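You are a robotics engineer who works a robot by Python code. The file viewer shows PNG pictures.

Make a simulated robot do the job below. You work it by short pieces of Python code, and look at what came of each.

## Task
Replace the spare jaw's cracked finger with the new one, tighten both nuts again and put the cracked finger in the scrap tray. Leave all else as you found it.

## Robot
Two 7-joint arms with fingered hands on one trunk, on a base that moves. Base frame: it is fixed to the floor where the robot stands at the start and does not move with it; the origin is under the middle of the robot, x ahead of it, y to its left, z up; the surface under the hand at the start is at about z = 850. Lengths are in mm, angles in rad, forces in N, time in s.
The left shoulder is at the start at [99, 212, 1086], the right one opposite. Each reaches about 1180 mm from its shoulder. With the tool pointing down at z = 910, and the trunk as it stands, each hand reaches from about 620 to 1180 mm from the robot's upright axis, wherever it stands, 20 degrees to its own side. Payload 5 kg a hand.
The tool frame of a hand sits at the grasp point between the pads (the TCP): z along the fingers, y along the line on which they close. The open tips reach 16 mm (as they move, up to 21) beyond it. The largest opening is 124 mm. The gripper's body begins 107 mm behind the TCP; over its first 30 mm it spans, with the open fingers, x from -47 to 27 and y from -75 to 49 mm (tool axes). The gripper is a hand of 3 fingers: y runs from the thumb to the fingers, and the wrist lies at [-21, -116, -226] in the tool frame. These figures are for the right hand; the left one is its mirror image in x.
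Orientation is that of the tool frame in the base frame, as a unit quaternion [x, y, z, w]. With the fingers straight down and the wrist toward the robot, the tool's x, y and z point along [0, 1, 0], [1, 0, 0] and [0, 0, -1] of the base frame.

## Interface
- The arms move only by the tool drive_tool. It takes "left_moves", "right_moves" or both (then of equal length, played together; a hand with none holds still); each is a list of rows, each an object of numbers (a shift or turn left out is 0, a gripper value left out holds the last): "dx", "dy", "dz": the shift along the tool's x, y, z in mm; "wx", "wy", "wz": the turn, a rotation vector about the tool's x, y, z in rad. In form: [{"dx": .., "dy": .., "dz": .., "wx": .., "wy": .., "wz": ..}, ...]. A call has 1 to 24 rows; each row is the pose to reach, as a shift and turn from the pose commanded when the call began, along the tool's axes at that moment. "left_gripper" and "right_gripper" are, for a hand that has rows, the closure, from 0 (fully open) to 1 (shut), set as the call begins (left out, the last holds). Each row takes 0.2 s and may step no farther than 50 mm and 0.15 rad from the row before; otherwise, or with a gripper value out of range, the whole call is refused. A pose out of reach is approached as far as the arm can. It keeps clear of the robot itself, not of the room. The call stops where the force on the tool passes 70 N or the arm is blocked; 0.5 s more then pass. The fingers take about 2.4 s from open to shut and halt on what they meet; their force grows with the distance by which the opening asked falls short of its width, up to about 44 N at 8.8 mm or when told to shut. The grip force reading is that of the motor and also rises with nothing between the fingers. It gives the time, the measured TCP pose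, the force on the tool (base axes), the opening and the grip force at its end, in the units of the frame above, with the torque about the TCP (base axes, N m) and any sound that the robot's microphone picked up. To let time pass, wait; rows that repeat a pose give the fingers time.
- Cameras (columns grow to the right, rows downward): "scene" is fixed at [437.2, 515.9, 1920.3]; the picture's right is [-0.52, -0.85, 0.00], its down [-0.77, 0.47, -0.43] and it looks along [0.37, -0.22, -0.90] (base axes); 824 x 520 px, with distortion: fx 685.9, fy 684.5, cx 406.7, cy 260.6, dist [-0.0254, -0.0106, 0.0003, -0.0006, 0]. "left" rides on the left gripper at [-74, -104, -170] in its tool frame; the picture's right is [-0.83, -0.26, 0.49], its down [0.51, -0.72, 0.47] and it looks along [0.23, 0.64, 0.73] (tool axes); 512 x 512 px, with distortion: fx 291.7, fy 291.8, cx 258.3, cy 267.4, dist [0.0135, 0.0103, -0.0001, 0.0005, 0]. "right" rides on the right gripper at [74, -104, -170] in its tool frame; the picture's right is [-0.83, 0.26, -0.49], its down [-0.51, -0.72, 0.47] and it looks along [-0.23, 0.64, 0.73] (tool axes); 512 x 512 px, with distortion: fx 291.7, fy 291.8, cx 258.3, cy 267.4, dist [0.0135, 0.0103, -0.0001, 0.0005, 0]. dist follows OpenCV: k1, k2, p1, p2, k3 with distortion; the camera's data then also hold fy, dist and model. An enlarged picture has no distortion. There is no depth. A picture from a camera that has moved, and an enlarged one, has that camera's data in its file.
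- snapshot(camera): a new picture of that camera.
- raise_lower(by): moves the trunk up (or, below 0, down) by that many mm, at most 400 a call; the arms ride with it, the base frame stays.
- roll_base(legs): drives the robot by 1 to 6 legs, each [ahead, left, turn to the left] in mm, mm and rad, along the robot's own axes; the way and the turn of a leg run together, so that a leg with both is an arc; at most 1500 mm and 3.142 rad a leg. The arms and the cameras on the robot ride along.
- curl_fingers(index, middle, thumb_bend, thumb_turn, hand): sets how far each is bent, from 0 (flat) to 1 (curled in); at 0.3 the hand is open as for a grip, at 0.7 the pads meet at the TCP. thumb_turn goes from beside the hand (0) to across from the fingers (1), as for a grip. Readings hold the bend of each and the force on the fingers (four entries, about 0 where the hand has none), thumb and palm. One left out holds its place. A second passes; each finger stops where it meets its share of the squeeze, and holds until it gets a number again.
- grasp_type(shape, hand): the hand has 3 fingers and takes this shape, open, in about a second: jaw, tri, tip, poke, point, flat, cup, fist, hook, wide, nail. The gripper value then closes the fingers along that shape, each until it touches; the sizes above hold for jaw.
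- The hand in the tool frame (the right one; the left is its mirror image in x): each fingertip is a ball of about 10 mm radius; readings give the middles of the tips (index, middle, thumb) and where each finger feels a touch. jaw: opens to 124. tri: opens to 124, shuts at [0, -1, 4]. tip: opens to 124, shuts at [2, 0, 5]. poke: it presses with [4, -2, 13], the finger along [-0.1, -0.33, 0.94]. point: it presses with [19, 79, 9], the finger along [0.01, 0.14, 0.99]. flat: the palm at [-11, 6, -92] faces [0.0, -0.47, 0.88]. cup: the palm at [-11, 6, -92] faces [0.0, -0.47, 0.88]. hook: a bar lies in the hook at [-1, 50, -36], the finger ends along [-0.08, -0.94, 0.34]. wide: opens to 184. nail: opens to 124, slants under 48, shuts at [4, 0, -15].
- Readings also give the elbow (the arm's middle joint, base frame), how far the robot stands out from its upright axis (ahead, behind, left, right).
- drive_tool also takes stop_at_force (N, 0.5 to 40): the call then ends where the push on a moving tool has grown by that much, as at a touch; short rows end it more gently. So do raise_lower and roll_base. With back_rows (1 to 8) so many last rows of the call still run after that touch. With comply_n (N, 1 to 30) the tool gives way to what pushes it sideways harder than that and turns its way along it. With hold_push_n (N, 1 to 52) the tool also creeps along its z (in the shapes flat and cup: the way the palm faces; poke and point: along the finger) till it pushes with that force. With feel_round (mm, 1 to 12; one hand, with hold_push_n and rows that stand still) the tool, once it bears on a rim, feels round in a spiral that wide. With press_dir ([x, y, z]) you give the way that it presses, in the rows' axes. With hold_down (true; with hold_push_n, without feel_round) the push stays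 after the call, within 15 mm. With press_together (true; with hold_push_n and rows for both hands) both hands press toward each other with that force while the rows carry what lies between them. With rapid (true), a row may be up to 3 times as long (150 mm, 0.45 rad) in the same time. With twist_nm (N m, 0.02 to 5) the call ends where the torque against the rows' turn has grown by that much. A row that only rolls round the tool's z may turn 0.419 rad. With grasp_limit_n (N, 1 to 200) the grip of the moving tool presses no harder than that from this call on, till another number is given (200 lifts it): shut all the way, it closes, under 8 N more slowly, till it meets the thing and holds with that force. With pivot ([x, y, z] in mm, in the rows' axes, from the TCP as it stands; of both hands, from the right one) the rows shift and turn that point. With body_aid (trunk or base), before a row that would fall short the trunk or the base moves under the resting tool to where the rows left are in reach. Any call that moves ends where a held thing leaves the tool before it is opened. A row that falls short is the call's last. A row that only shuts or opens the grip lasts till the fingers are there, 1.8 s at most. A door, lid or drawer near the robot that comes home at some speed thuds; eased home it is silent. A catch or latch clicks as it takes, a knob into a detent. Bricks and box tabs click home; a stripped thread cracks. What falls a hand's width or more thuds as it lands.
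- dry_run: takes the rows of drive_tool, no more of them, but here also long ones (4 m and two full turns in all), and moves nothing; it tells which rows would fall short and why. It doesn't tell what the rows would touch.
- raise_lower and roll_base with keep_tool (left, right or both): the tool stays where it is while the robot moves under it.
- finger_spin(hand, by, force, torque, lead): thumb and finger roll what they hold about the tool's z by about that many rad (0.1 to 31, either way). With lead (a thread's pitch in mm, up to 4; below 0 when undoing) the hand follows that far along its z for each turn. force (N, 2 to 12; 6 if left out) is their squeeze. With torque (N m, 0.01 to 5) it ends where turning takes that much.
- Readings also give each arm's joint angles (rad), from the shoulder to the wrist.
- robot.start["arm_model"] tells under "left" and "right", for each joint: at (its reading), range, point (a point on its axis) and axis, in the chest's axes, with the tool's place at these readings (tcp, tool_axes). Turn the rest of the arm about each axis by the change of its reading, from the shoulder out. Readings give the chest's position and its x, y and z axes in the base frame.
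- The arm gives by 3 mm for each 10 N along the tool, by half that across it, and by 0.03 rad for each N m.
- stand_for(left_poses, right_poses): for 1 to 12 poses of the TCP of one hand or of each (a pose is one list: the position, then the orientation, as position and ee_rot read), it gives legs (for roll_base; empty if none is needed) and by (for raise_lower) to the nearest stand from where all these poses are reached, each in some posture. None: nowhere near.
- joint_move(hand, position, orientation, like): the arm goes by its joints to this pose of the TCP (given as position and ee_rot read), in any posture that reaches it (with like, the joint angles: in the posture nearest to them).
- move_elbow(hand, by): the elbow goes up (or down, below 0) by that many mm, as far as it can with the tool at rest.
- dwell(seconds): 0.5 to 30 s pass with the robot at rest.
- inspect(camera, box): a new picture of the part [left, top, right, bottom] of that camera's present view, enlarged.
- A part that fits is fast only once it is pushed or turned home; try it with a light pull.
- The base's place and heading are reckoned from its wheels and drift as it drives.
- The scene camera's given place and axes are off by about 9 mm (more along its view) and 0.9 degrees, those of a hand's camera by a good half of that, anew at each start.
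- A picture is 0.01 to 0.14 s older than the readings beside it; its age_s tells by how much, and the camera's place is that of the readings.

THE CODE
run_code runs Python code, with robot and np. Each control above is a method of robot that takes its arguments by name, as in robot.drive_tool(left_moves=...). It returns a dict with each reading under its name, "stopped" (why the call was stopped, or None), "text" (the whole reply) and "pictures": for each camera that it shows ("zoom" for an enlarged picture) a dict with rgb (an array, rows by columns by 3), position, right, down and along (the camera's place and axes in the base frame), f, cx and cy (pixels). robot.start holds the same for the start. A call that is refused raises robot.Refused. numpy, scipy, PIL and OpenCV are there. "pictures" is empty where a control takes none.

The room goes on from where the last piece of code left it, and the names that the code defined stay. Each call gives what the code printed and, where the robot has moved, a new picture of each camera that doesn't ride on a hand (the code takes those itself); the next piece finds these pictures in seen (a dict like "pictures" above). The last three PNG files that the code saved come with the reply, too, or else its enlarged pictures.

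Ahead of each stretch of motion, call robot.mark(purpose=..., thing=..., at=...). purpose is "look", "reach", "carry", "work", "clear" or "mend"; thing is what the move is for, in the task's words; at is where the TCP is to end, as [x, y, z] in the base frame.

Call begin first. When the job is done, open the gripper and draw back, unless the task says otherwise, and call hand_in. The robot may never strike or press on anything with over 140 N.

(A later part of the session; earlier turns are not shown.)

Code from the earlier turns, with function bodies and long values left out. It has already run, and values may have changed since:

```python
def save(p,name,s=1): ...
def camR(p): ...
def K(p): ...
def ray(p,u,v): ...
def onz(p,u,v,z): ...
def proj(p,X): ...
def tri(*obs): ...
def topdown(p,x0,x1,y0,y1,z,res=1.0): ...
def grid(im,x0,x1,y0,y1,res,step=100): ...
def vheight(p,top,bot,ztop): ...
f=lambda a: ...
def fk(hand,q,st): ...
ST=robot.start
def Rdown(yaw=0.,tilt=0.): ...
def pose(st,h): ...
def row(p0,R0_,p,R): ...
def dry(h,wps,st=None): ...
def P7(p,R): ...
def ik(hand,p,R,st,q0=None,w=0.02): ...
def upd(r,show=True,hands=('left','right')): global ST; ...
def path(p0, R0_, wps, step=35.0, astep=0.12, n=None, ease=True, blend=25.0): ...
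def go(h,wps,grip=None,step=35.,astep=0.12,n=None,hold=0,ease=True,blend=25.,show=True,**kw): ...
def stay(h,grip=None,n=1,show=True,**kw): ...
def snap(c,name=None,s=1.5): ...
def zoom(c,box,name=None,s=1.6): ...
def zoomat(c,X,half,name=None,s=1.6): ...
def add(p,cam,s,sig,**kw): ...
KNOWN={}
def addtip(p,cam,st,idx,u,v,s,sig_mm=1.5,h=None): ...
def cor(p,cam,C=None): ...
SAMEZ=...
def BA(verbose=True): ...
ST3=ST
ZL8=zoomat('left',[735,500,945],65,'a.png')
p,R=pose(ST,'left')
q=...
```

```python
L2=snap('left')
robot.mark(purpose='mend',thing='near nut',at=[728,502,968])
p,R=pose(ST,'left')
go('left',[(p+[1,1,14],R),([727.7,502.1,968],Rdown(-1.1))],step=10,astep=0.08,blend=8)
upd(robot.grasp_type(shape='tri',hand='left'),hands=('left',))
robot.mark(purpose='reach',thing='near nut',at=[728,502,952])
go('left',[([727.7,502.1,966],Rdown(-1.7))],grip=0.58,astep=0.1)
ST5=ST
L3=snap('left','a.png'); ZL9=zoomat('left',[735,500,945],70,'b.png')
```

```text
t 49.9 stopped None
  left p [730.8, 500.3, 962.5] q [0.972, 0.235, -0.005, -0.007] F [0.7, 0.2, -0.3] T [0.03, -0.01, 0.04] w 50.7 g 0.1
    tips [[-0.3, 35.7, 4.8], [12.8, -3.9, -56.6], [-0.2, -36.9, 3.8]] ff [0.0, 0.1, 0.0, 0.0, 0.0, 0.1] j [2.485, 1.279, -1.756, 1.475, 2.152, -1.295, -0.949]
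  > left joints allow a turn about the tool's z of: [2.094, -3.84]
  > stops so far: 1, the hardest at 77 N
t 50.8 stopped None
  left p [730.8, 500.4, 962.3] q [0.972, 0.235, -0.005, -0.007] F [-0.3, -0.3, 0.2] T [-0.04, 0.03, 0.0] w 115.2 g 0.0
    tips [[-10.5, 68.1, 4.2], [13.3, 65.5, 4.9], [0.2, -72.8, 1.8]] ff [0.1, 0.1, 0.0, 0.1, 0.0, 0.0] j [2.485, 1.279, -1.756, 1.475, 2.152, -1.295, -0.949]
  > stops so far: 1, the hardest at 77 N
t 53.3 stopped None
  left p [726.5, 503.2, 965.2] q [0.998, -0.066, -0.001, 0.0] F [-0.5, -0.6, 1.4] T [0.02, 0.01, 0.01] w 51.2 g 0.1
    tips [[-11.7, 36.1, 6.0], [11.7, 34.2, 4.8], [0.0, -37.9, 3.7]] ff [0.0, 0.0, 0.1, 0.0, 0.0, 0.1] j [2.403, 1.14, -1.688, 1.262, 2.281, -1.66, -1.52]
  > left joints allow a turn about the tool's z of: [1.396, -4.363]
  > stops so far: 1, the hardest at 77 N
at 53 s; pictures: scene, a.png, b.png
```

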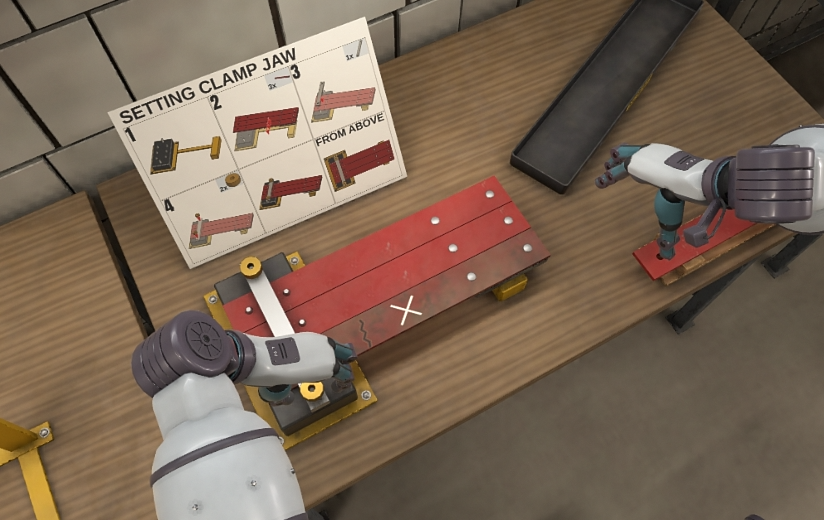

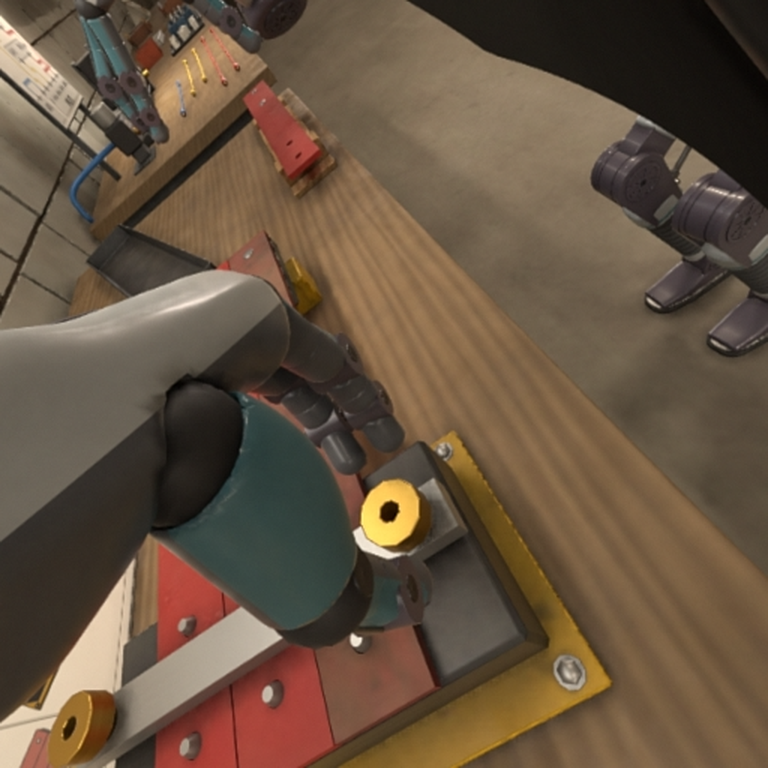

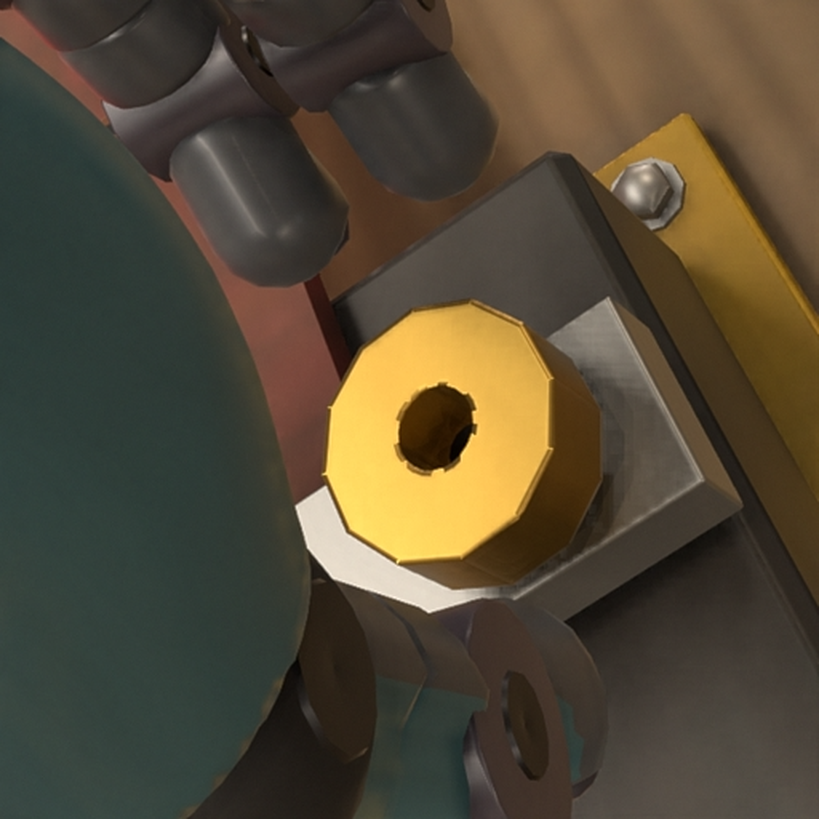

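```python
ZL10=zoom('left',[20,340,270,512],'a.png'); ZS6=zoom('scene',[250,345,390,455],'b.png'); ZL11=zoom('left',[140,35,240,145],'c.png')
```

```text
at 53 s; pictures: a.png, b.png, c.png
```

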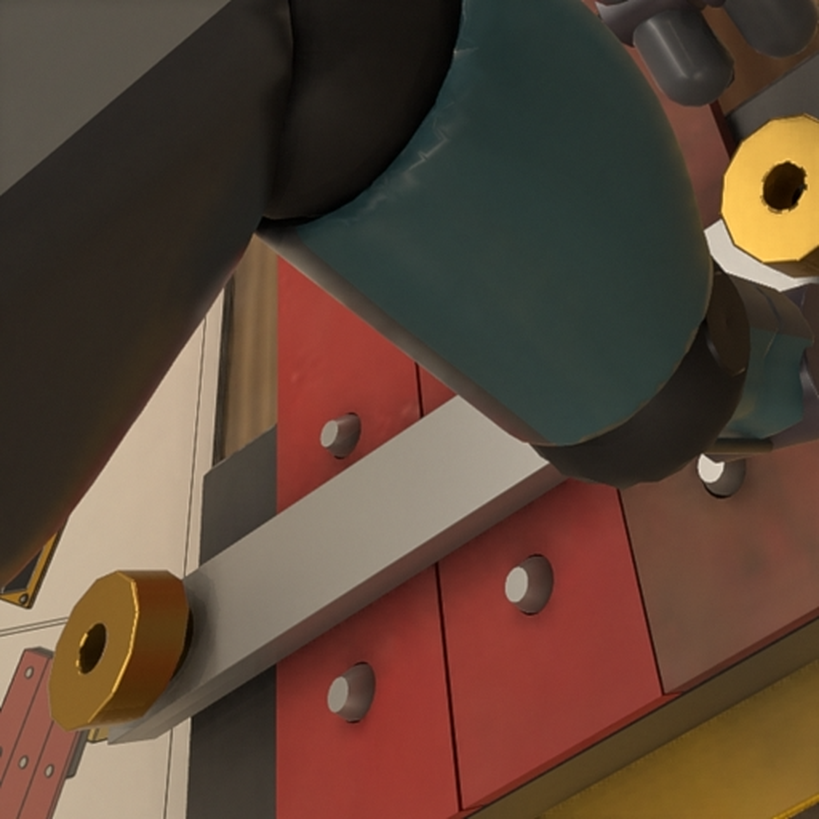

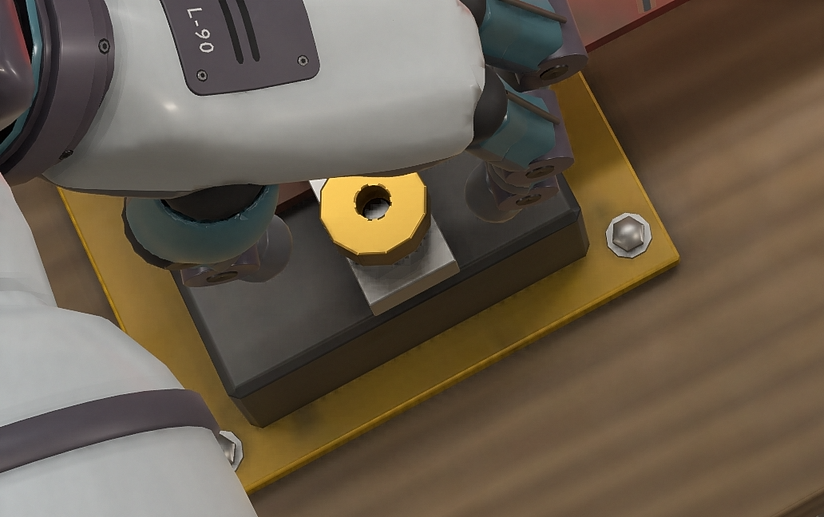

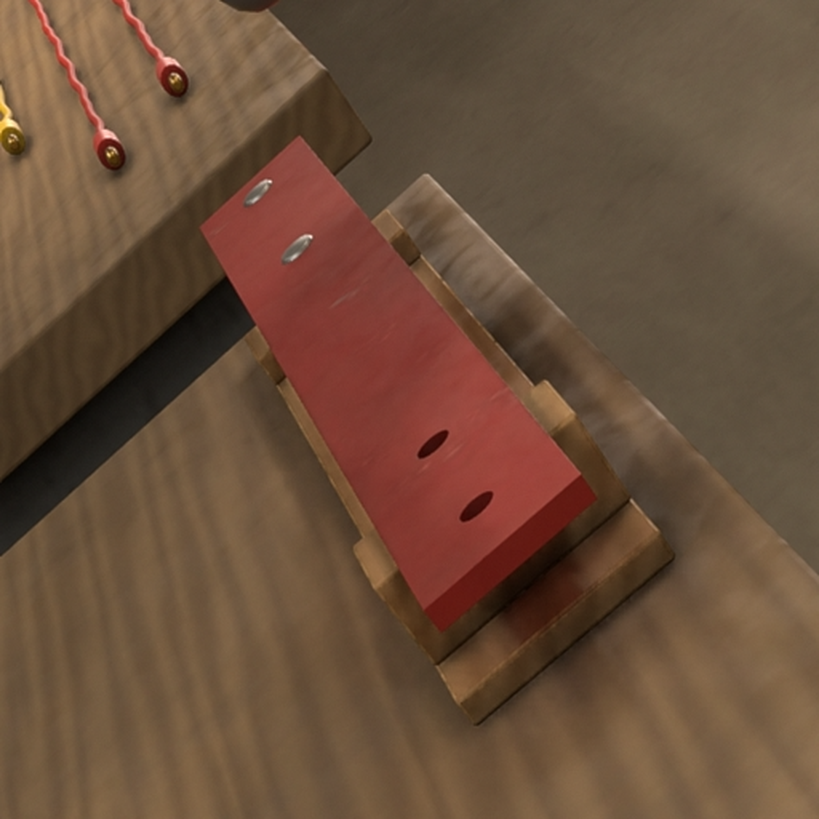

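```python
add(ZL10,'left',1.6,2,pA2=(329.5,435),pB1=(516,586),pA1=(338,694),pC1=(710,468),nutF=(91,648),cBC=(664,694),cAB=(461,810))
add(ZL9,'left',1.6,2.5,nutN2=(436,429),barNR=(609,298),barNL=(702,480),boltNR=(648,194))
add(ZS6,'scene',1,2,nutN2=(373,202),boltNR=(629,235),barNR=(456,261),barNL=(372,305))
add(ZL8,'left',1.6,3,barNR=(727,463),barNL=(624,735))
add(ZL11,'left',1.6,2.5,nw1=(422,610),nw2=(583,474))
add(L3,'left',1.5,1.5,boltNL=(569,673))
add(L2,'left',1.5,1.5,cross=(413,242),rC1=(466,130),rB1=(403,146),rA1=(351,159),rC2=(505,48),rB2=(444,70),rA2=(393,88),boltNR=(490,442),boltNL=(402,720))
addtip(ZL9,'left',ST5,0,432,131,1.6,2.5); addtip(ZL9,'left',ST5,1,277,218,1.6,2.5)
KNOWN['nutN']=(np.array([727.75,502.15,954]),np.array([.8,.8,2.]))
SAMEZ.append(['barNR','barNL'])
BA()
```

```text
scene [-0.09  0.24 -5.93] [ 0.24 -5.63 -9.71]
left [-0.12 -4.2   4.85] [-0.63 -1.12  1.1 ]
right [-2.62 -4.72 -5.55] [ 2.24 -4.5  -3.02]
rms 0.5857434858285148 [('scene', 'boltNR', np.float64(1.8)), ('left', 'signBR', np.float64(1.5)), ('scene', 'cross', np.float64(1.5)), ('left', 'pC2', np.float64(1.4)), ('scene', 'pB1', np.float64(1.3)), ('scene', 'pA2', np.float64(1.2))]
barNL [707.  518.4 930.9] [0.4 0.4 1.4]
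barNR [705.9 489.3 931. ] [0.3 0.3 1.4]
boltFL [978.6 574.7 858.5] [1.5 1.3 1.7]
boltFR [973.4 423.4 858.5] [1.5 1.2 1.7]
boltNL [708.8 583.9 858.5] [0.6 0.6 1.7]
boltNR [703.6 432.7 858.5] [0.5 0.5 1.7]
cAB [873.  564.4 917. ] [0.9 0.7 1.5]
cBC [814.  566.4 917. ] [0.7 0.6 1.5]
crk0 [798.3 387.9 917. ] [0.8 0.6 1.5]
crk1 [751.2 395.2 917. ] [0.7 0.5 1.5]
cross [774.9 315.7 917. ] [0.9 0.8 1.5]
nutF [951.8 495.7 953.4] [1.  0.9 1.4]
nutN [728.2 502.4 953.5] [0.4 0.4 1.4]
nutN2 [729.  503.2 952.8] [0.6 0.7 1.9]
nw1 [677.6 -69.  896.7] [1.9 2.4 2. ]
nw2 [620.1 -66.8 896.7] [1.9 2.4 2. ]
pA1 [900.8 529.9 923.5] [0.9 0.7 1.4]
pA2 [898.5 465.2 923.5] [0.9 0.7 1.4]
pB1 [842.  532.  923.5] [0.7 0.6 1.4]
pB2 [839.6 467.1 923.5] [0.7 0.5 1.4]
pC1 [783.3 533.9 923.4] [0.5 0.4 1.4]
pC2 [780.8 469.  923.5] [0.5 0.4 1.4]
rA1 [889.5 192.8 917.2] [1.6 1.3 1.6]
rA2 [886.   85.2 917.2] [1.9 1.7 1.6]
rB1 [830.8 194.7 917.2] [1.4 1.2 1.6]
rB2 [827.1  87.  917.2] [1.7 1.6 1.6]
rC1 [771.9 196.6 917.2] [1.3 1.3 1.6]
rC2 [768.3  89.1 917.2] [1.6 1.6 1.6]
signBR [1025.2  167.4  852.1] [2.3 1.7 2.2]
signTL [1202.1  574.3 1114.7] [2.6 1.9 1.8]
tA [912.4  57.3 916.9] [2.1 1.8 1.5]
tC [738.1  63.6 917. ] [1.7 1.7 1.5]
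tip0 [762.3 501.2 989.3] [1.7 1.  2. ]
tip1 [759.8 500.7 943.6] [1.6 1.  2.1]
tip2 [710.1 469.5 958.8] [0.8 1.7 2. ]
tip3 [734.3 467.4 961. ] [1.  1.7 2. ]
at 53 s; pictures: none, as the robot has not moved
```

```python
NN=np.array([728.3,502.5])
go('left',[([*NN,951.5],Rdown(-1.7))],step=10,n=2)
robot.mark(purpose='work',thing='near nut',at=[728,502,952])
r=stay('left',grip=1.0,n=3,grasp_limit_n=14)
Za=zoomat('left',[728,502,950],55,'a.png')
def turn(h,dyaw,dz=0.,astep=0.2,show=True,hold=0,**kw):
    n=max(1,int(np.ceil(abs(dyaw)/astep))); w=np.ones(n+(1 if n>3 else 0))
    if n>3: w[0]=.5; w[-1]=.5
    t=np.cumsum(w)/w.sum(); t=np.r_[t,[1.]*hold]
    g=kw.pop('grip',None); a={h+'_moves':[dict(wz=float(-dyaw*u),dz=float(-dz*u)) for u in t]}
    if g is not None: a[h+'_gripper']=float(g)
    return upd(robot.drive_tool(**a,**kw),show,(h,))
turn('left',0.25,astep=0.06,hold=2,twist_nm=0.8)
Zb=zoomat('left',[728,502,950],55,'b.png')
```

```text
t 54.0 stopped None
  left p [730.2, 500.5, 951.1] q [0.998, -0.065, 0.001, 0.002] F [0.4, 0.6, 0.9] T [0.0, -0.02, 0.02] w 51.2 g 0.1
    tips [[-11.7, 36.1, 6.0], [11.7, 34.2, 4.8], [0.0, -37.9, 3.7]] ff [0.1, 0.0, 0.0, 0.1, 0.1, 0.0] j [2.377, 1.141, -1.684, 1.265, 2.278, -1.637, -1.532]
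  > left joints allow a turn about the tool's z of: [1.571, -4.363]
  > stops so far: 1, the hardest at 77 N
t 55.9 stopped None
  left p [730.5, 500.1, 951.4] q [0.998, -0.065, 0.002, 0.002] F [1.0, -0.7, -0.2] T [-0.04, 0.02, 0.04] w 23.0 g 12.3
    tips [[-13.2, 19.4, 4.9], [11.8, 17.5, 4.0], [0.6, -26.6, 3.5]] ff [6.9, 4.1, 0.1, 0.0, 9.6, 0.0] j [2.377, 1.141, -1.684, 1.267, 2.279, -1.635, -1.532]
  > left_touch: [[-10.7, 11.4, 4.8], [7.3, 11.4, 4.1], [-2.1, -18.3, 3.1]]
  > left joints allow a turn about the tool's z of: [1.571, -4.363]
  > stops so far: 1, the hardest at 77 N
t 58.0 stopped None
  left p [730.7, 500.3, 951.4] q [0.998, 0.06, 0.001, 0.001] F [4.7, 0.7, 1.1] T [0.04, 0.01, -0.03] w 22.5 g 13.6
    tips [[-13.2, 19.4, 4.9], [12.9, 17.9, 3.6], [1.0, -26.4, 3.1]] ff [7.8, 6.0, 0.0, 0.1, 14.0, 0.0] j [2.396, 1.208, -1.7, 1.353, 2.253, -1.477, -1.314]
  > left_touch: [[-11.2, 11.9, 5.2], [9.1, 11.5, 4.1], [-1.8, -18.3, 2.7]]
  > left joints allow a turn about the tool's z of: [1.745, -4.189]
  > stops so far: 1, the hardest at 77 N
at 58 s; pictures: scene, a.png, b.png
```

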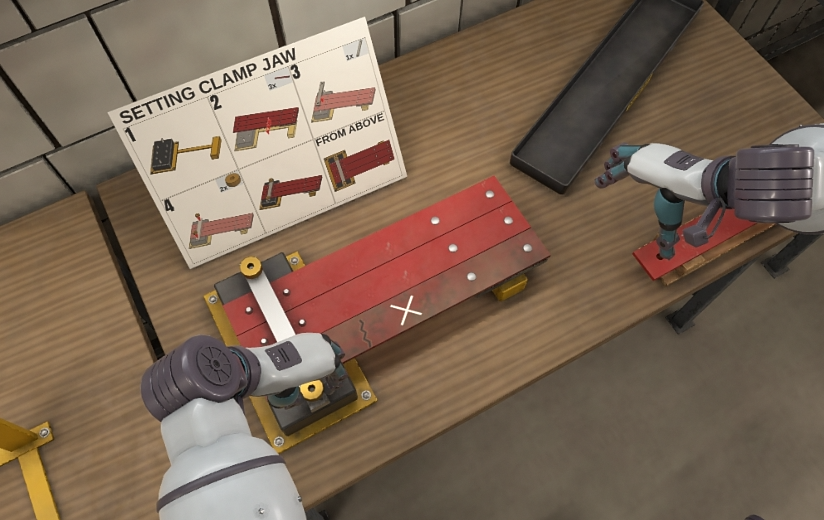

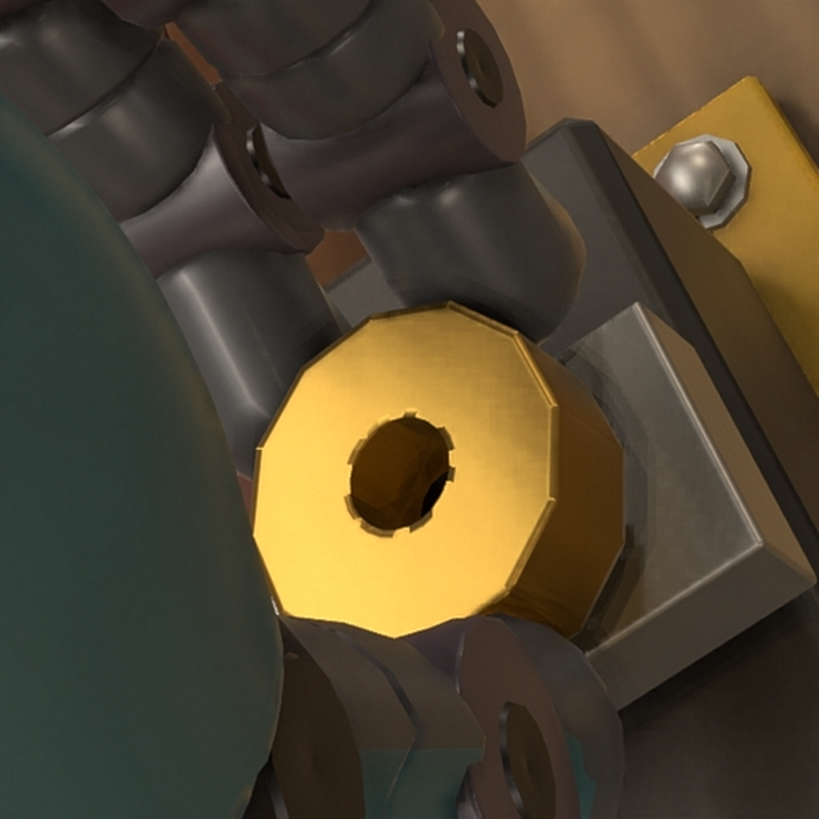

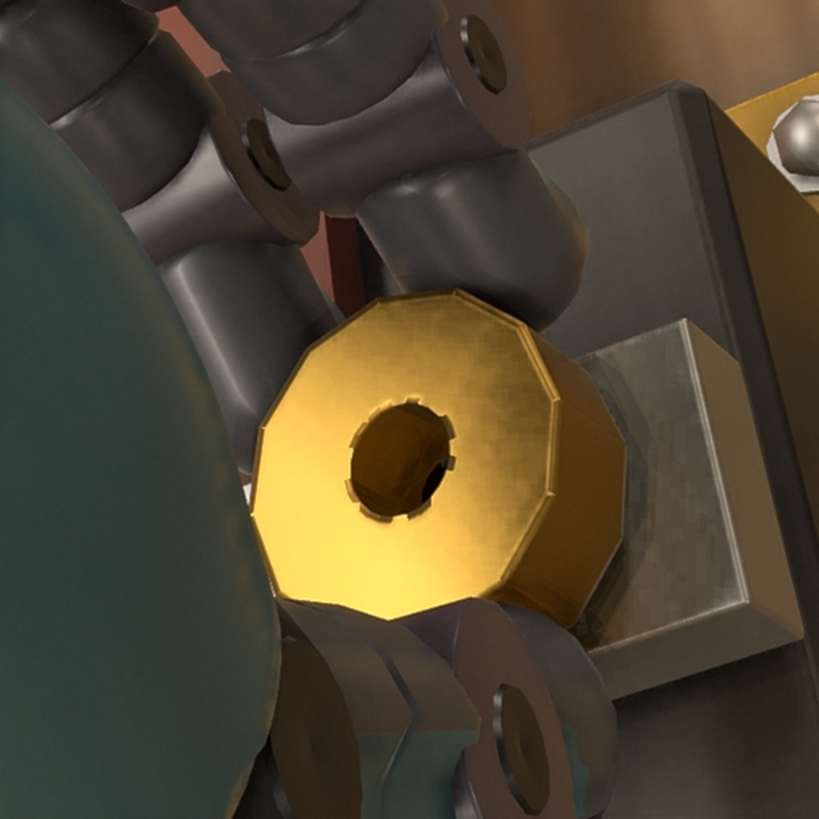

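```python
def touches(st,h):
    t=st.get(h+'_touch')
    return t
print(touches(ST,'left'))
def circ(ts):
    P=np.array([t[:2] for t in ts if t is not None and not isinstance(t,str)],float)
    if len(P)<3: return None
    A=np.c_[2*P,np.ones(3)]; s=np.linalg.solve(A,(P**2).sum(1)); return s[:2],np.sqrt(s[2]+s[0]**2+s[1]**2)
c,rad=circ(touches(ST,'left')); p,R=pose(ST,'left'); print(c,rad,p+R@[*c,0])
print(robot.dry_run(left_moves=[dict(wz=-0.2*i) for i in range(1,15)])['text'])
turn('left',2.75,dz=2.0,hold=2,pivot=[-1.0,-1.5,0],stop_at_force=25)
c,rad=circ(touches(ST,'left')); p,R=pose(ST,'left'); print(c,rad,p+R@[*c,0])
Zc=zoomat('left',[728,502,950],55,'a.png'); ST6=ST
```

```text
[[-11.2, 11.9, 5.2], [9.1, 11.5, 4.1], [-1.8, -18.3, 2.7]]
[-1.31 -1.59] 16.722006468765372 [729.21 501.72 951.39]
every row is in reach
left fingertips at the last pose, as now bent (base frame): [[746.0, 517.0, 947.0], [720.0, 521.0, 948.0], [722.0, 476.0, 949.0]]
t 61.8 stopped None
  left p [727.3, 504.5, 953.1] q [0.138, 0.99, -0.001, 0.002] F [1.0, -0.9, -2.4] T [0.01, -0.01, -0.04] w 21.8 g 13.9
    tips [[-12.3, 18.9, 4.7], [12.9, 17.9, 3.6], [-1.5, -25.7, 3.6]] ff [9.8, 5.5, 0.0, 0.0, 13.9, 0.0] j [2.347, 1.185, -1.621, 1.843, 1.037, -1.862, 1.838]
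  > left_touch: [[-11.0, 13.2, 4.5], [9.0, 10.7, 4.1], [-1.8, -18.7, 3.1]]
  > left joints allow a turn about the tool's z of: [4.538, -1.396]
  > stops so far: 1, the hardest at 77 N
[-2.7  -1.68] 17.039864344351003 [729.44 502.14 953.11]
at 62 s; pictures: scene, a.png
```

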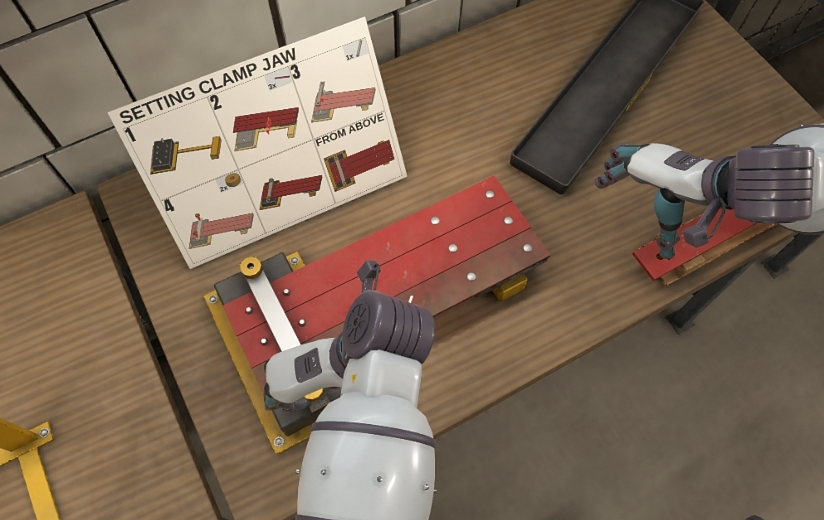

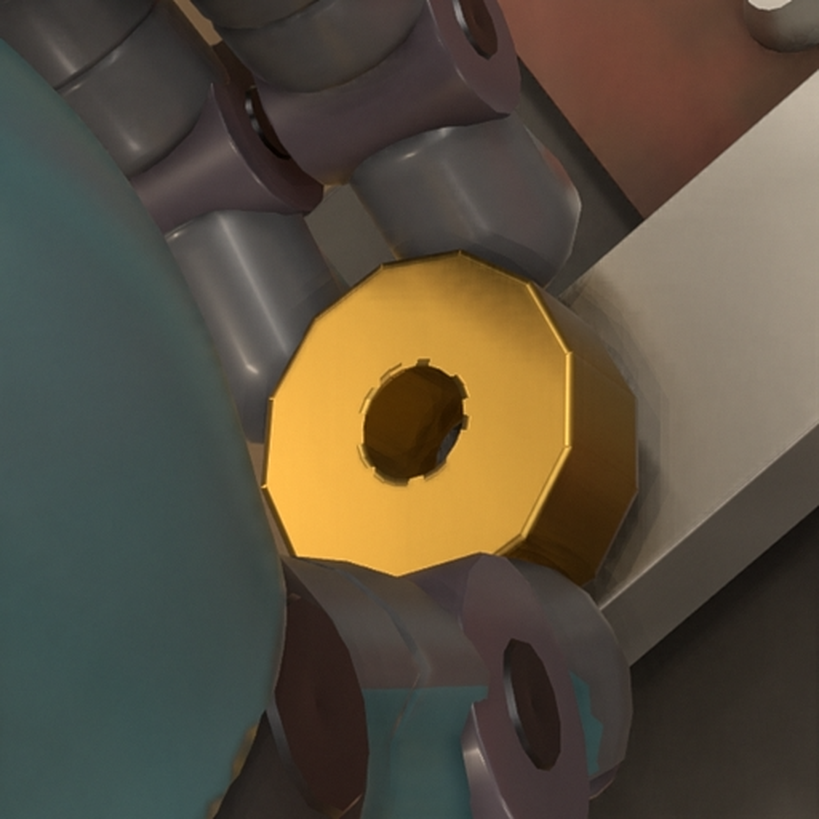

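```python
CMD={'left':(np.array([727.5,504.6,953.3]),Rdown(1.298)),'right':(np.array([692.5,-33.,1041.2]),Rdown(0))}
def send(pl,show=True,grips={},**kw):
    # pl: {hand: list of (p,R)} absolute poses
    a={}
    for h,ps in pl.items():
        assert len(ps)<=24,len(ps)
        a[h+'_moves']=[row(*CMD[h],p,R) for p,R in ps]
        if grips.get(h) is not None: a[h+'_gripper']=float(grips[h])
    r=upd(robot.drive_tool(**a,**kw),show,tuple(pl))
    for h,ps in pl.items():
        if r['stopped'] or any(k in kw for k in('hold_push_n','comply_n')) or 'fell short' in r['text']: CMD[h]=pose(r,h)
        else: CMD[h]=(np.array(ps[-1][0],float),ps[-1][1])
    return r
def go(h,wps,grip=None,step=35.,astep=0.12,n=None,hold=0,pre=0,ease=True,blend=25.,show=True,**kw):
    ps=path(*CMD[h],wps,step,astep,n,ease,blend); ps=[CMD[h]]*pre+ps+[ps[-1]]*hold
    return send({h:ps},show,{h:grip},**kw)
def stay(h,grip=None,n=1,show=True,**kw): return send({h:[CMD[h]]*n},show,{h:grip},**kw)
def yawof(R): return np.arctan2(R[1,1],R[0,1])
CT=np.array([-0.5,-1.3,0.])
def nutpose(N,z,yaw): 
    R=Rdown(yaw); return np.array([N[0],N[1],z])-R@CT,R
def swing(h,N,z1,y1,astep=0.2,pre=0,hold=0,grip=None,show=False,**kw):
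    p0,R0_=CMD[h]; y0=yawof(R0_); N0=p0+R0_@CT; n=max(1,int(np.ceil(abs(y1-y0)/astep))); w=np.ones(n+(1 if n>3 else 0))
    if n>3: w[0]=.5; w[-1]=.5
    t=np.r_[[0.]*pre,np.cumsum(w)/w.sum(),[1.]*hold]
    ps=[nutpose(N0[:2]+(np.array(N[:2])-N0[:2])*u,p0[2]+(z1-p0[2])*u,y0+(y1-y0)*u) for u in t]
    return send({h:ps},show,{h:grip},**kw)
def brief(r,h='left',tag=''):
    p,R=pose(r,h); t=r.get(h+'_touch'); cc=circ(t) if t else None
    print(tag,'t',r['t'],'stop',r['stopped'],'p',p,'yaw %.2f'%yawof(R),'F',r[h+'_ft_force'],'T',r[h+'_wrist_torque'],'w',r[h+'_width'],'g',r[h+'_grasp_force'],'ctr',None if cc is None else ((p+R@[*cc[0],0])[:2],cc[0]),'j6',r[h+'_joint angles'][5], [l for l in r['text'].split('\n') if 'sound' in l or 'hear' in l or 'left the' in l])
NN=np.array([729.0,502.3]); zg=952.5
def undo_cycle(N,zg,ya=-1.8,yb=1.3,rise=3.0):
    r=swing('left',N,zg,ya,astep=0.25,pre=2,grip=0.62,stop_at_force=15); brief(r,tag='back')
    if r['stopped']: return r
    r=stay('left',grip=1.0,show=False,grasp_limit_n=12); brief(r,tag='grip')
    r=swing('left',N,zg+rise,yb,hold=2,stop_at_force=25); brief(r,tag='turn')
    return r
for i in range(2):
    r=undo_cycle(NN,zg); zg+=1.1
    Zc=zoomat('left',[728,502,950],55,'ab'[i]+'.png')
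    if r['stopped'] or r['left_ft_force'][2]>-2.2: break
```

```text
back t 66.5 stop None p [727.8 501.3 953.4] yaw -1.80 F [-0.4, 0.2, -0.5] T [0.0, -0.03, 0.03] w 47.4 g 0.0 ctr None j6 -1.78 []
grip t 68.2 stop None p [728.6 500.  953.5] yaw -1.80 F [1.2, -1.3, 0.8] T [0.0, -0.03, -0.02] w 23.6 g 8.4 ctr (array([729.6 , 503.06]), array([ 0.29, -3.21])) j6 -1.78 []
turn t 72.2 stop None p [728.9 503.5 955.6] yaw 1.30 F [-0.8, 2.5, -2.6] T [0.04, -0.02, 0.0] w 21.0 g 11.8 ctr (array([730.33, 501.14]), array([-2.01, -1.89])) j6 -1.929 []
back t 77.0 stop None p [728.9 500.1 954.8] yaw -1.80 F [0.3, 0.8, 0.2] T [0.03, -0.02, -0.02] w 47.6 g 0.1 ctr None j6 -1.777 []
grip t 78.8 stop None p [728.8 500.2 953.9] yaw -1.80 F [-0.2, 1.0, -0.5] T [-0.02, -0.01, -0.03] w 23.6 g 8.0 ctr (array([728.08, 502.26]), array([-1.17, -1.84])) j6 -1.782 []
turn t 82.8 stop None p [728.9 505.2 954.6] yaw 1.30 F [-1.8, 1.6, -2.5] T [0.04, 0.04, -0.07] w 21.2 g 12.0 ctr (array([729.72, 503.73]), array([-1.18, -1.2 ])) j6 -1.976 []
at 83 s; pictures: scene, a.png, b.png
```

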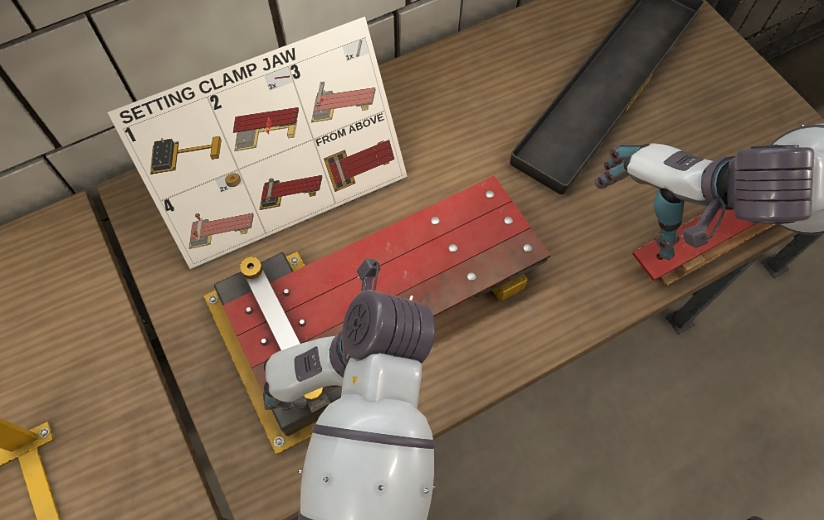

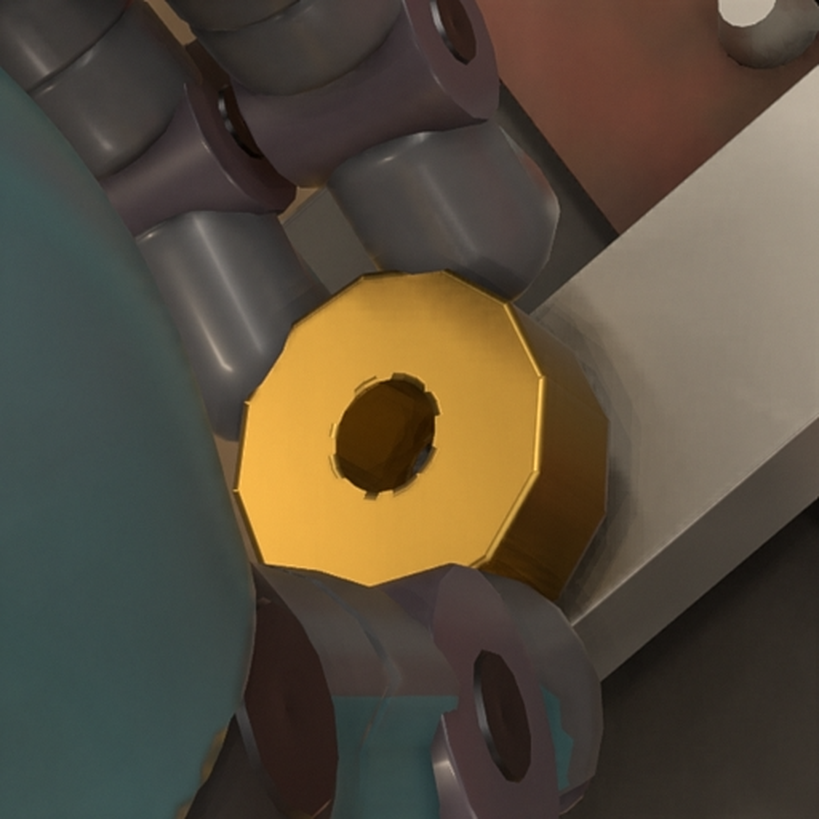

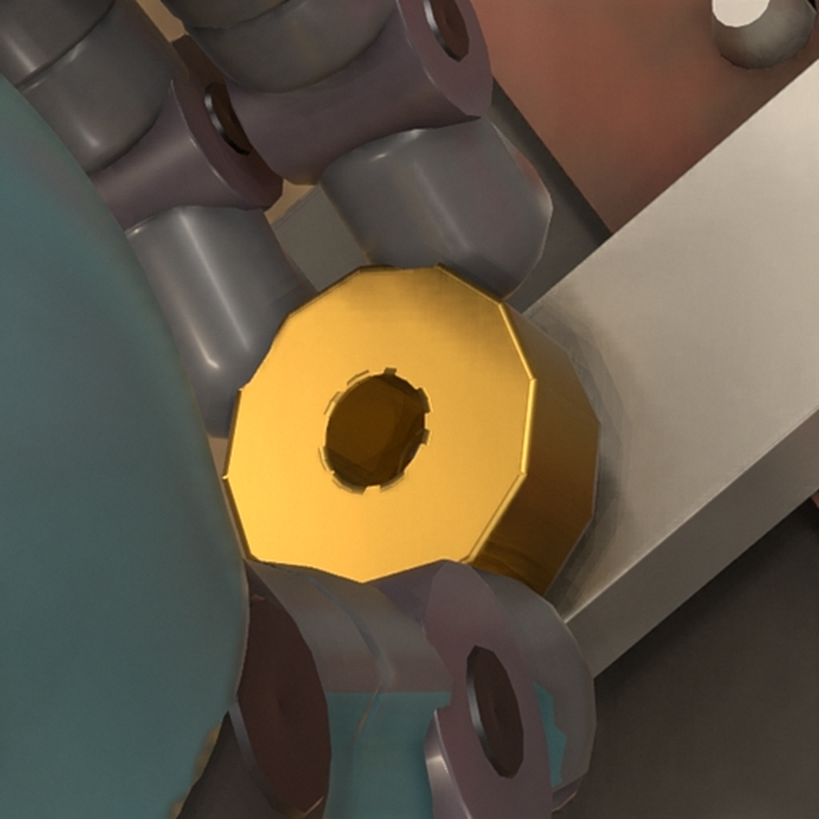

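```python
NN=np.array([729.2,502.4]); zg=953.5; NSTR=3
def undo_cycle(N,zg,ya=-1.95,yb=1.15,rise=4.5):
    r=swing('left',N,zg,ya,astep=0.28,pre=2,grip=0.62,stop_at_force=15); brief(r,tag='back')
    if r['stopped']: return r
    r=stay('left',grip=1.0,show=False,grasp_limit_n=12); brief(r,tag='grip')
    r=swing('left',N,zg+rise,yb,astep=0.22,hold=3,stop_at_force=25); brief(r,tag='turn')
    return r
for i in range(4):
    r=undo_cycle(NN,zg); zg+=0.75; NSTR+=1
    if r['stopped'] or r['left_ft_force'][2]>-2.4: break
Zd=zoomat('left',[728,502,950],55,'a.png'); print(NSTR)
```

```text
back t 87.3 stop None p [729.9 501.8 956.1] yaw -1.95 F [0.3, -0.7, -0.2] T [-0.01, 0.01, 0.03] w 49.0 g 0.0 ctr None j6 -1.93 []
grip t 89.0 stop None p [729.2 501.7 955.3] yaw -1.95 F [-0.4, -2.7, -0.6] T [-0.01, 0.0, 0.0] w 24.6 g 8.1 ctr (array([728.71, 503.51]), array([-1.12, -1.5 ])) j6 -1.932 []
turn t 93.1 stop None p [728.  504.4 956.9] yaw 1.15 F [-3.2, -0.7, -0.8] T [0.02, 0.01, -0.05] w 23.1 g 12.1 ctr (array([728.49, 502.9 ]), array([-1.06, -1.18])) j6 -1.887 []
4
at 93 s; pictures: scene, a.png
```

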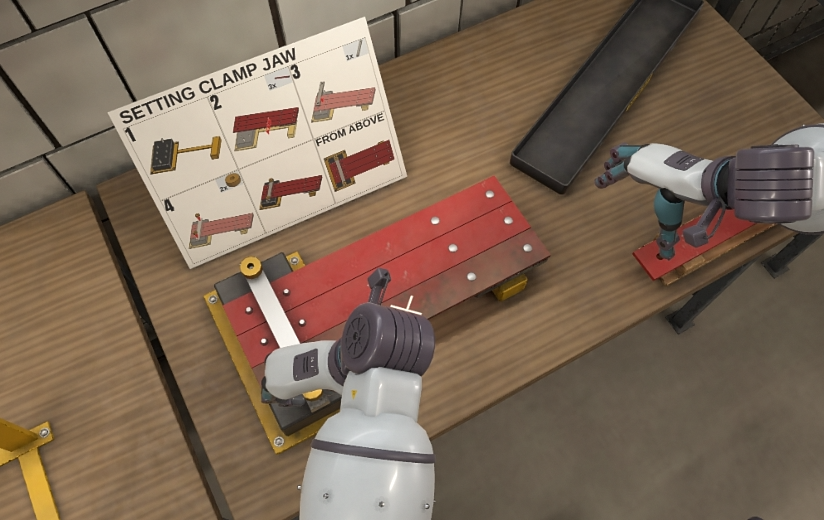

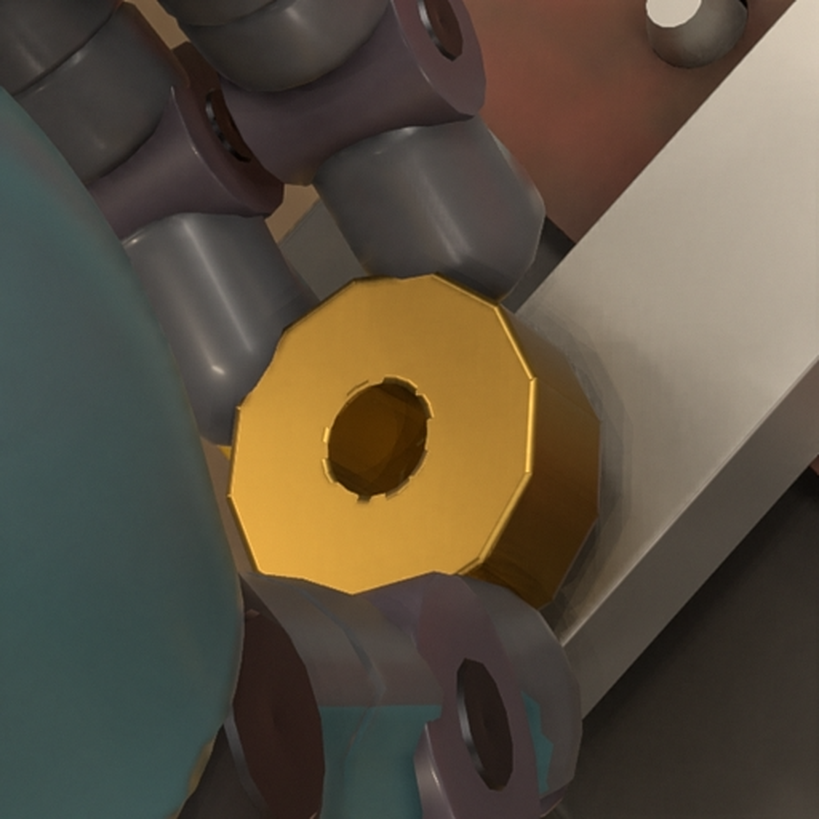

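```python
p,R=CMD['left']
r=go('left',[(p+[0,0,5],R)],n=2,hold=2,stop_at_force=8); brief(r)
Zd=zoomat('left',[728,502,950],55,'a.png')
```

```text
t 94.2 stopped stopped in row 3 (left hand): the force on the tool changed by as much as was asked; the commanded pose now lies on the row's line, as far along as the tool got
  left p [728.7, 504.3, 957.9] q [0.208, 0.978, -0.001, -0.001] F [0.0, -1.2, -1.1] T [0.02, 0.0, -0.08] w 22.2 g 11.9
    tips [[-12.2, 18.9, 5.1], [13.7, 17.5, 4.7], [-1.1, -25.5, 3.1]] ff [6.9, 3.4, 0.0, 0.1, 10.3, 0.0] j [1.993, 1.194, -1.196, 1.871, 0.902, -1.887, 1.632]
  > left_touch: [[-10.2, 12.0, 5.1], [9.4, 11.1, 4.7], [-2.0, -18.0, 2.4]]
  > left joints allow a turn about the tool's z of: [4.363, -1.571]
  > stops so far: 1, the hardest at 77 N
  > stopped in row 3 (left hand): the force on the tool changed by as much as was asked; the commanded pose now lies on the row's line, as far along as the tool got
 t 94.2 stop stopped in row 3 (left hand): the force on the tool changed by as much as was asked; the commanded pose now lies on the row's line, as far along as the tool got p [728.7 504.3 957.9] yaw 1.15 F [0.0, -1.2, -1.1] T [0.02, 0.0, -0.08] w 22.2 g 11.9 ctr (array([728.96, 502.42]), array([-1.  , -1.61])) j6 -1.887 []
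at 94 s; pictures: scene, a.png
```

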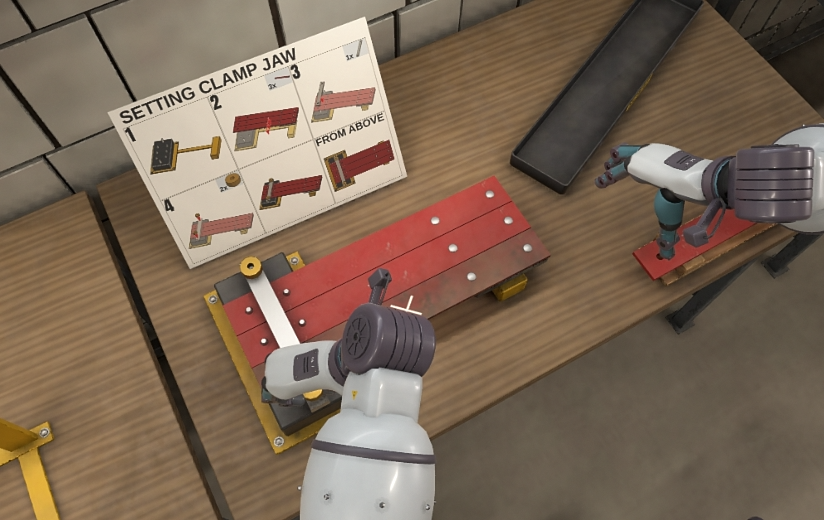

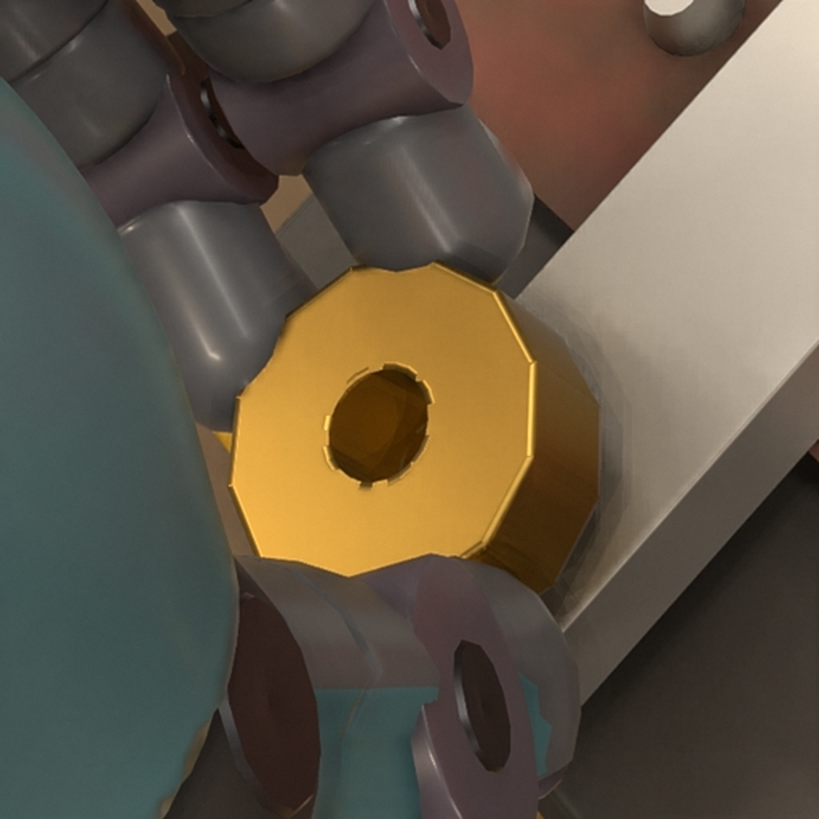

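```python
CMD['left']=nutpose(NN,958.3,1.15)
def undo_cycle(N,zg,ya=-1.85,yb=1.2,rise=6.0):
    r=swing('left',N,zg,ya,astep=0.28,pre=2,grip=0.62,stop_at_force=15)
    if r['stopped']: brief(r,tag='back'); return r
    r=stay('left',grip=1.0,show=False,grasp_limit_n=12); brief(r,tag='grip')
    r=swing('left',N,zg+rise,yb,astep=0.22,hold=3,stop_at_force=25); brief(r,tag='turn')
    return r
zg=953.2
for i in range(5):
    r=undo_cycle(NN,zg); zg+=0.75; NSTR+=1
    if r['stopped'] or r['left_ft_force'][2]>-2.2: break
Zd=zoomat('left',[728,502,950],55,'a.png'); print(NSTR,zg)
```

```text
grip t 100.6 stop None p [727.4 501.7 953.8] yaw -1.85 F [0.3, 2.2, 0.5] T [0.04, -0.01, 0.06] w 22.9 g 12.1 ctr (array([727.36, 503.27]), array([-0.47, -1.5 ])) j6 -1.874 []
turn t 104.4 stop None p [728.1 504.6 955.6] yaw 1.20 F [5.5, -2.6, -7.2] T [0.0, -0.07, -0.03] w 20.8 g 12.1 ctr (array([727.18, 503.25]), array([ 0.37, -1.59])) j6 -1.925 []
grip t 110.8 stop None p [726.9 501.6 954. ] yaw -1.85 F [-0.1, 0.0, 0.0] T [0.04, 0.01, 0.0] w 24.9 g 7.2 ctr (array([728.85, 503.22]), array([ 1.44, -2.09])) j6 -1.869 []
turn t 114.5 stop None p [730.  503.3 956.4] yaw 1.20 F [6.2, -1.2, -8.3] T [0.03, -0.03, 0.01] w 21.1 g 12.6 ctr (array([728.9 , 503.06]), array([ 0.94, -0.62])) j6 -1.922 []
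grip t 122.0 stop None p [726.6 502.7 956. ] yaw -1.85 F [0.2, 0.8, 0.3] T [0.01, -0.03, -0.01] w 21.1 g 12.4 ctr (array([731.  , 501.59]), array([ 4.54, -0.14])) j6 -1.878 []
turn t 125.8 stop None p [729.8 504.1 958.9] yaw 1.21 F [4.3, -4.9, -9.1] T [0.0, -0.03, 0.02] w 19.8 g 11.7 ctr (array([728.14, 503.24]), array([ 1.25, -1.39])) j6 -1.923 []
grip t 132.0 stop None p [727.4 502.2 955.2] yaw -1.85 F [-0.6, -0.6, -0.5] T [-0.01, 0.0, -0.02] w 25.8 g 8.2 ctr (array([727.47, 502.74]), array([-0.09, -0.54])) j6 -1.88 []
turn t 135.8 stop None p [728.5 503.8 958.4] yaw 1.20 F [5.1, -4.1, -6.7] T [0.0, -0.01, -0.01] w 24.0 g 11.7 ctr (array([728.93, 502.54]), array([-0.86, -1.02])) j6 -1.925 []
grip t 142.2 stop None p [727.9 502.5 956.9] yaw -1.85 F [-0.9, 0.6, -0.2] T [0.02, 0.03, -0.04] w 26.5 g 7.0 ctr (array([730.14, 502.78]), array([ 2.08, -0.88])) j6 -1.871 []
turn t 146.1 stop None p [729.3 504.7 958.4] yaw 1.20 F [4.0, -5.8, -8.2] T [-0.02, 0.01, -0.04] w 22.6 g 12.2 ctr (array([731.77, 503.2 ]), array([-2.85, -0.52])) j6 -1.923 []
9 956.95
at 146 s; pictures: scene, a.png
```

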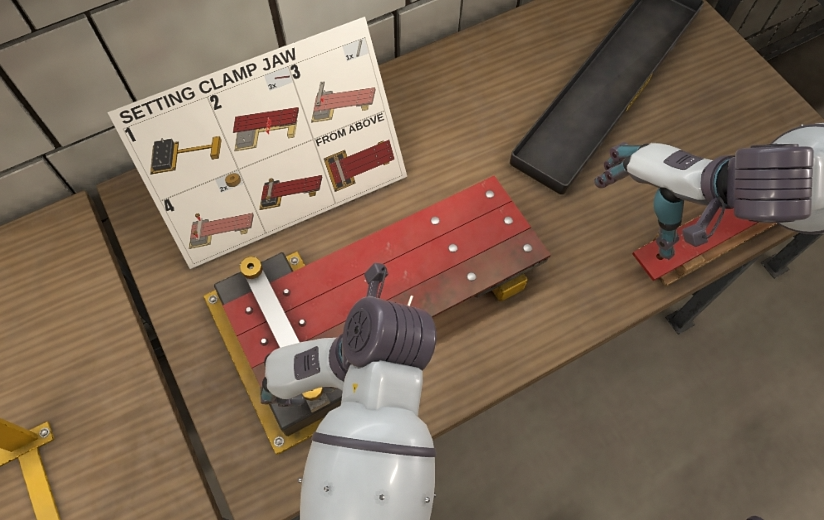

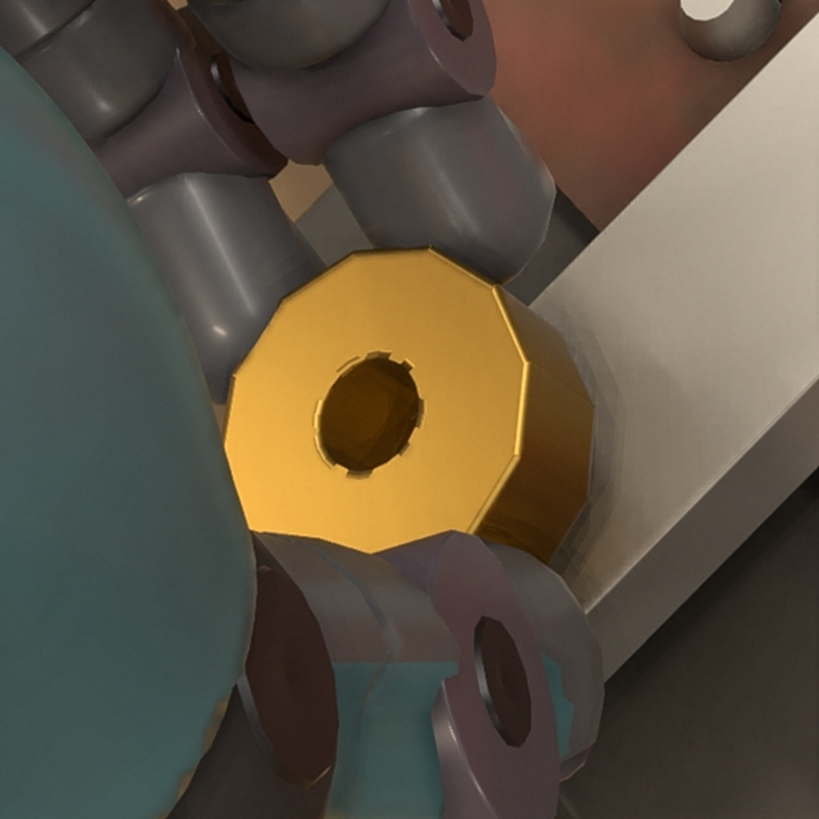

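```python
NN=np.array([729.2,502.4])
for i in range(8):
    r=undo_cycle(NN,zg,rise=5.0); zg+=0.75; NSTR+=1
    if r['stopped'] or r['left_ft_force'][2]>-2.2: break
Zd=zoomat('left',[728,502,950],55,'a.png'); print(NSTR,zg)
```

```text
grip t 152.3 stop None p [728.1 501.8 957.1] yaw -1.85 F [0.1, 0.0, 0.4] T [0.02, -0.02, -0.03] w 24.7 g 11.9 ctr (array([728.17, 502.82]), array([-0.22, -1.  ])) j6 -1.874 []
turn t 156.0 stop None p [726.7 504.8 961.8] yaw 1.20 F [-0.9, 0.3, -1.3] T [0.01, -0.03, 0.02] w 23.4 g 11.9 ctr (array([727.41, 504.23]), array([-0.87, -0.28])) j6 -1.93 []
10 957.7
at 156 s; pictures: scene, a.png
```

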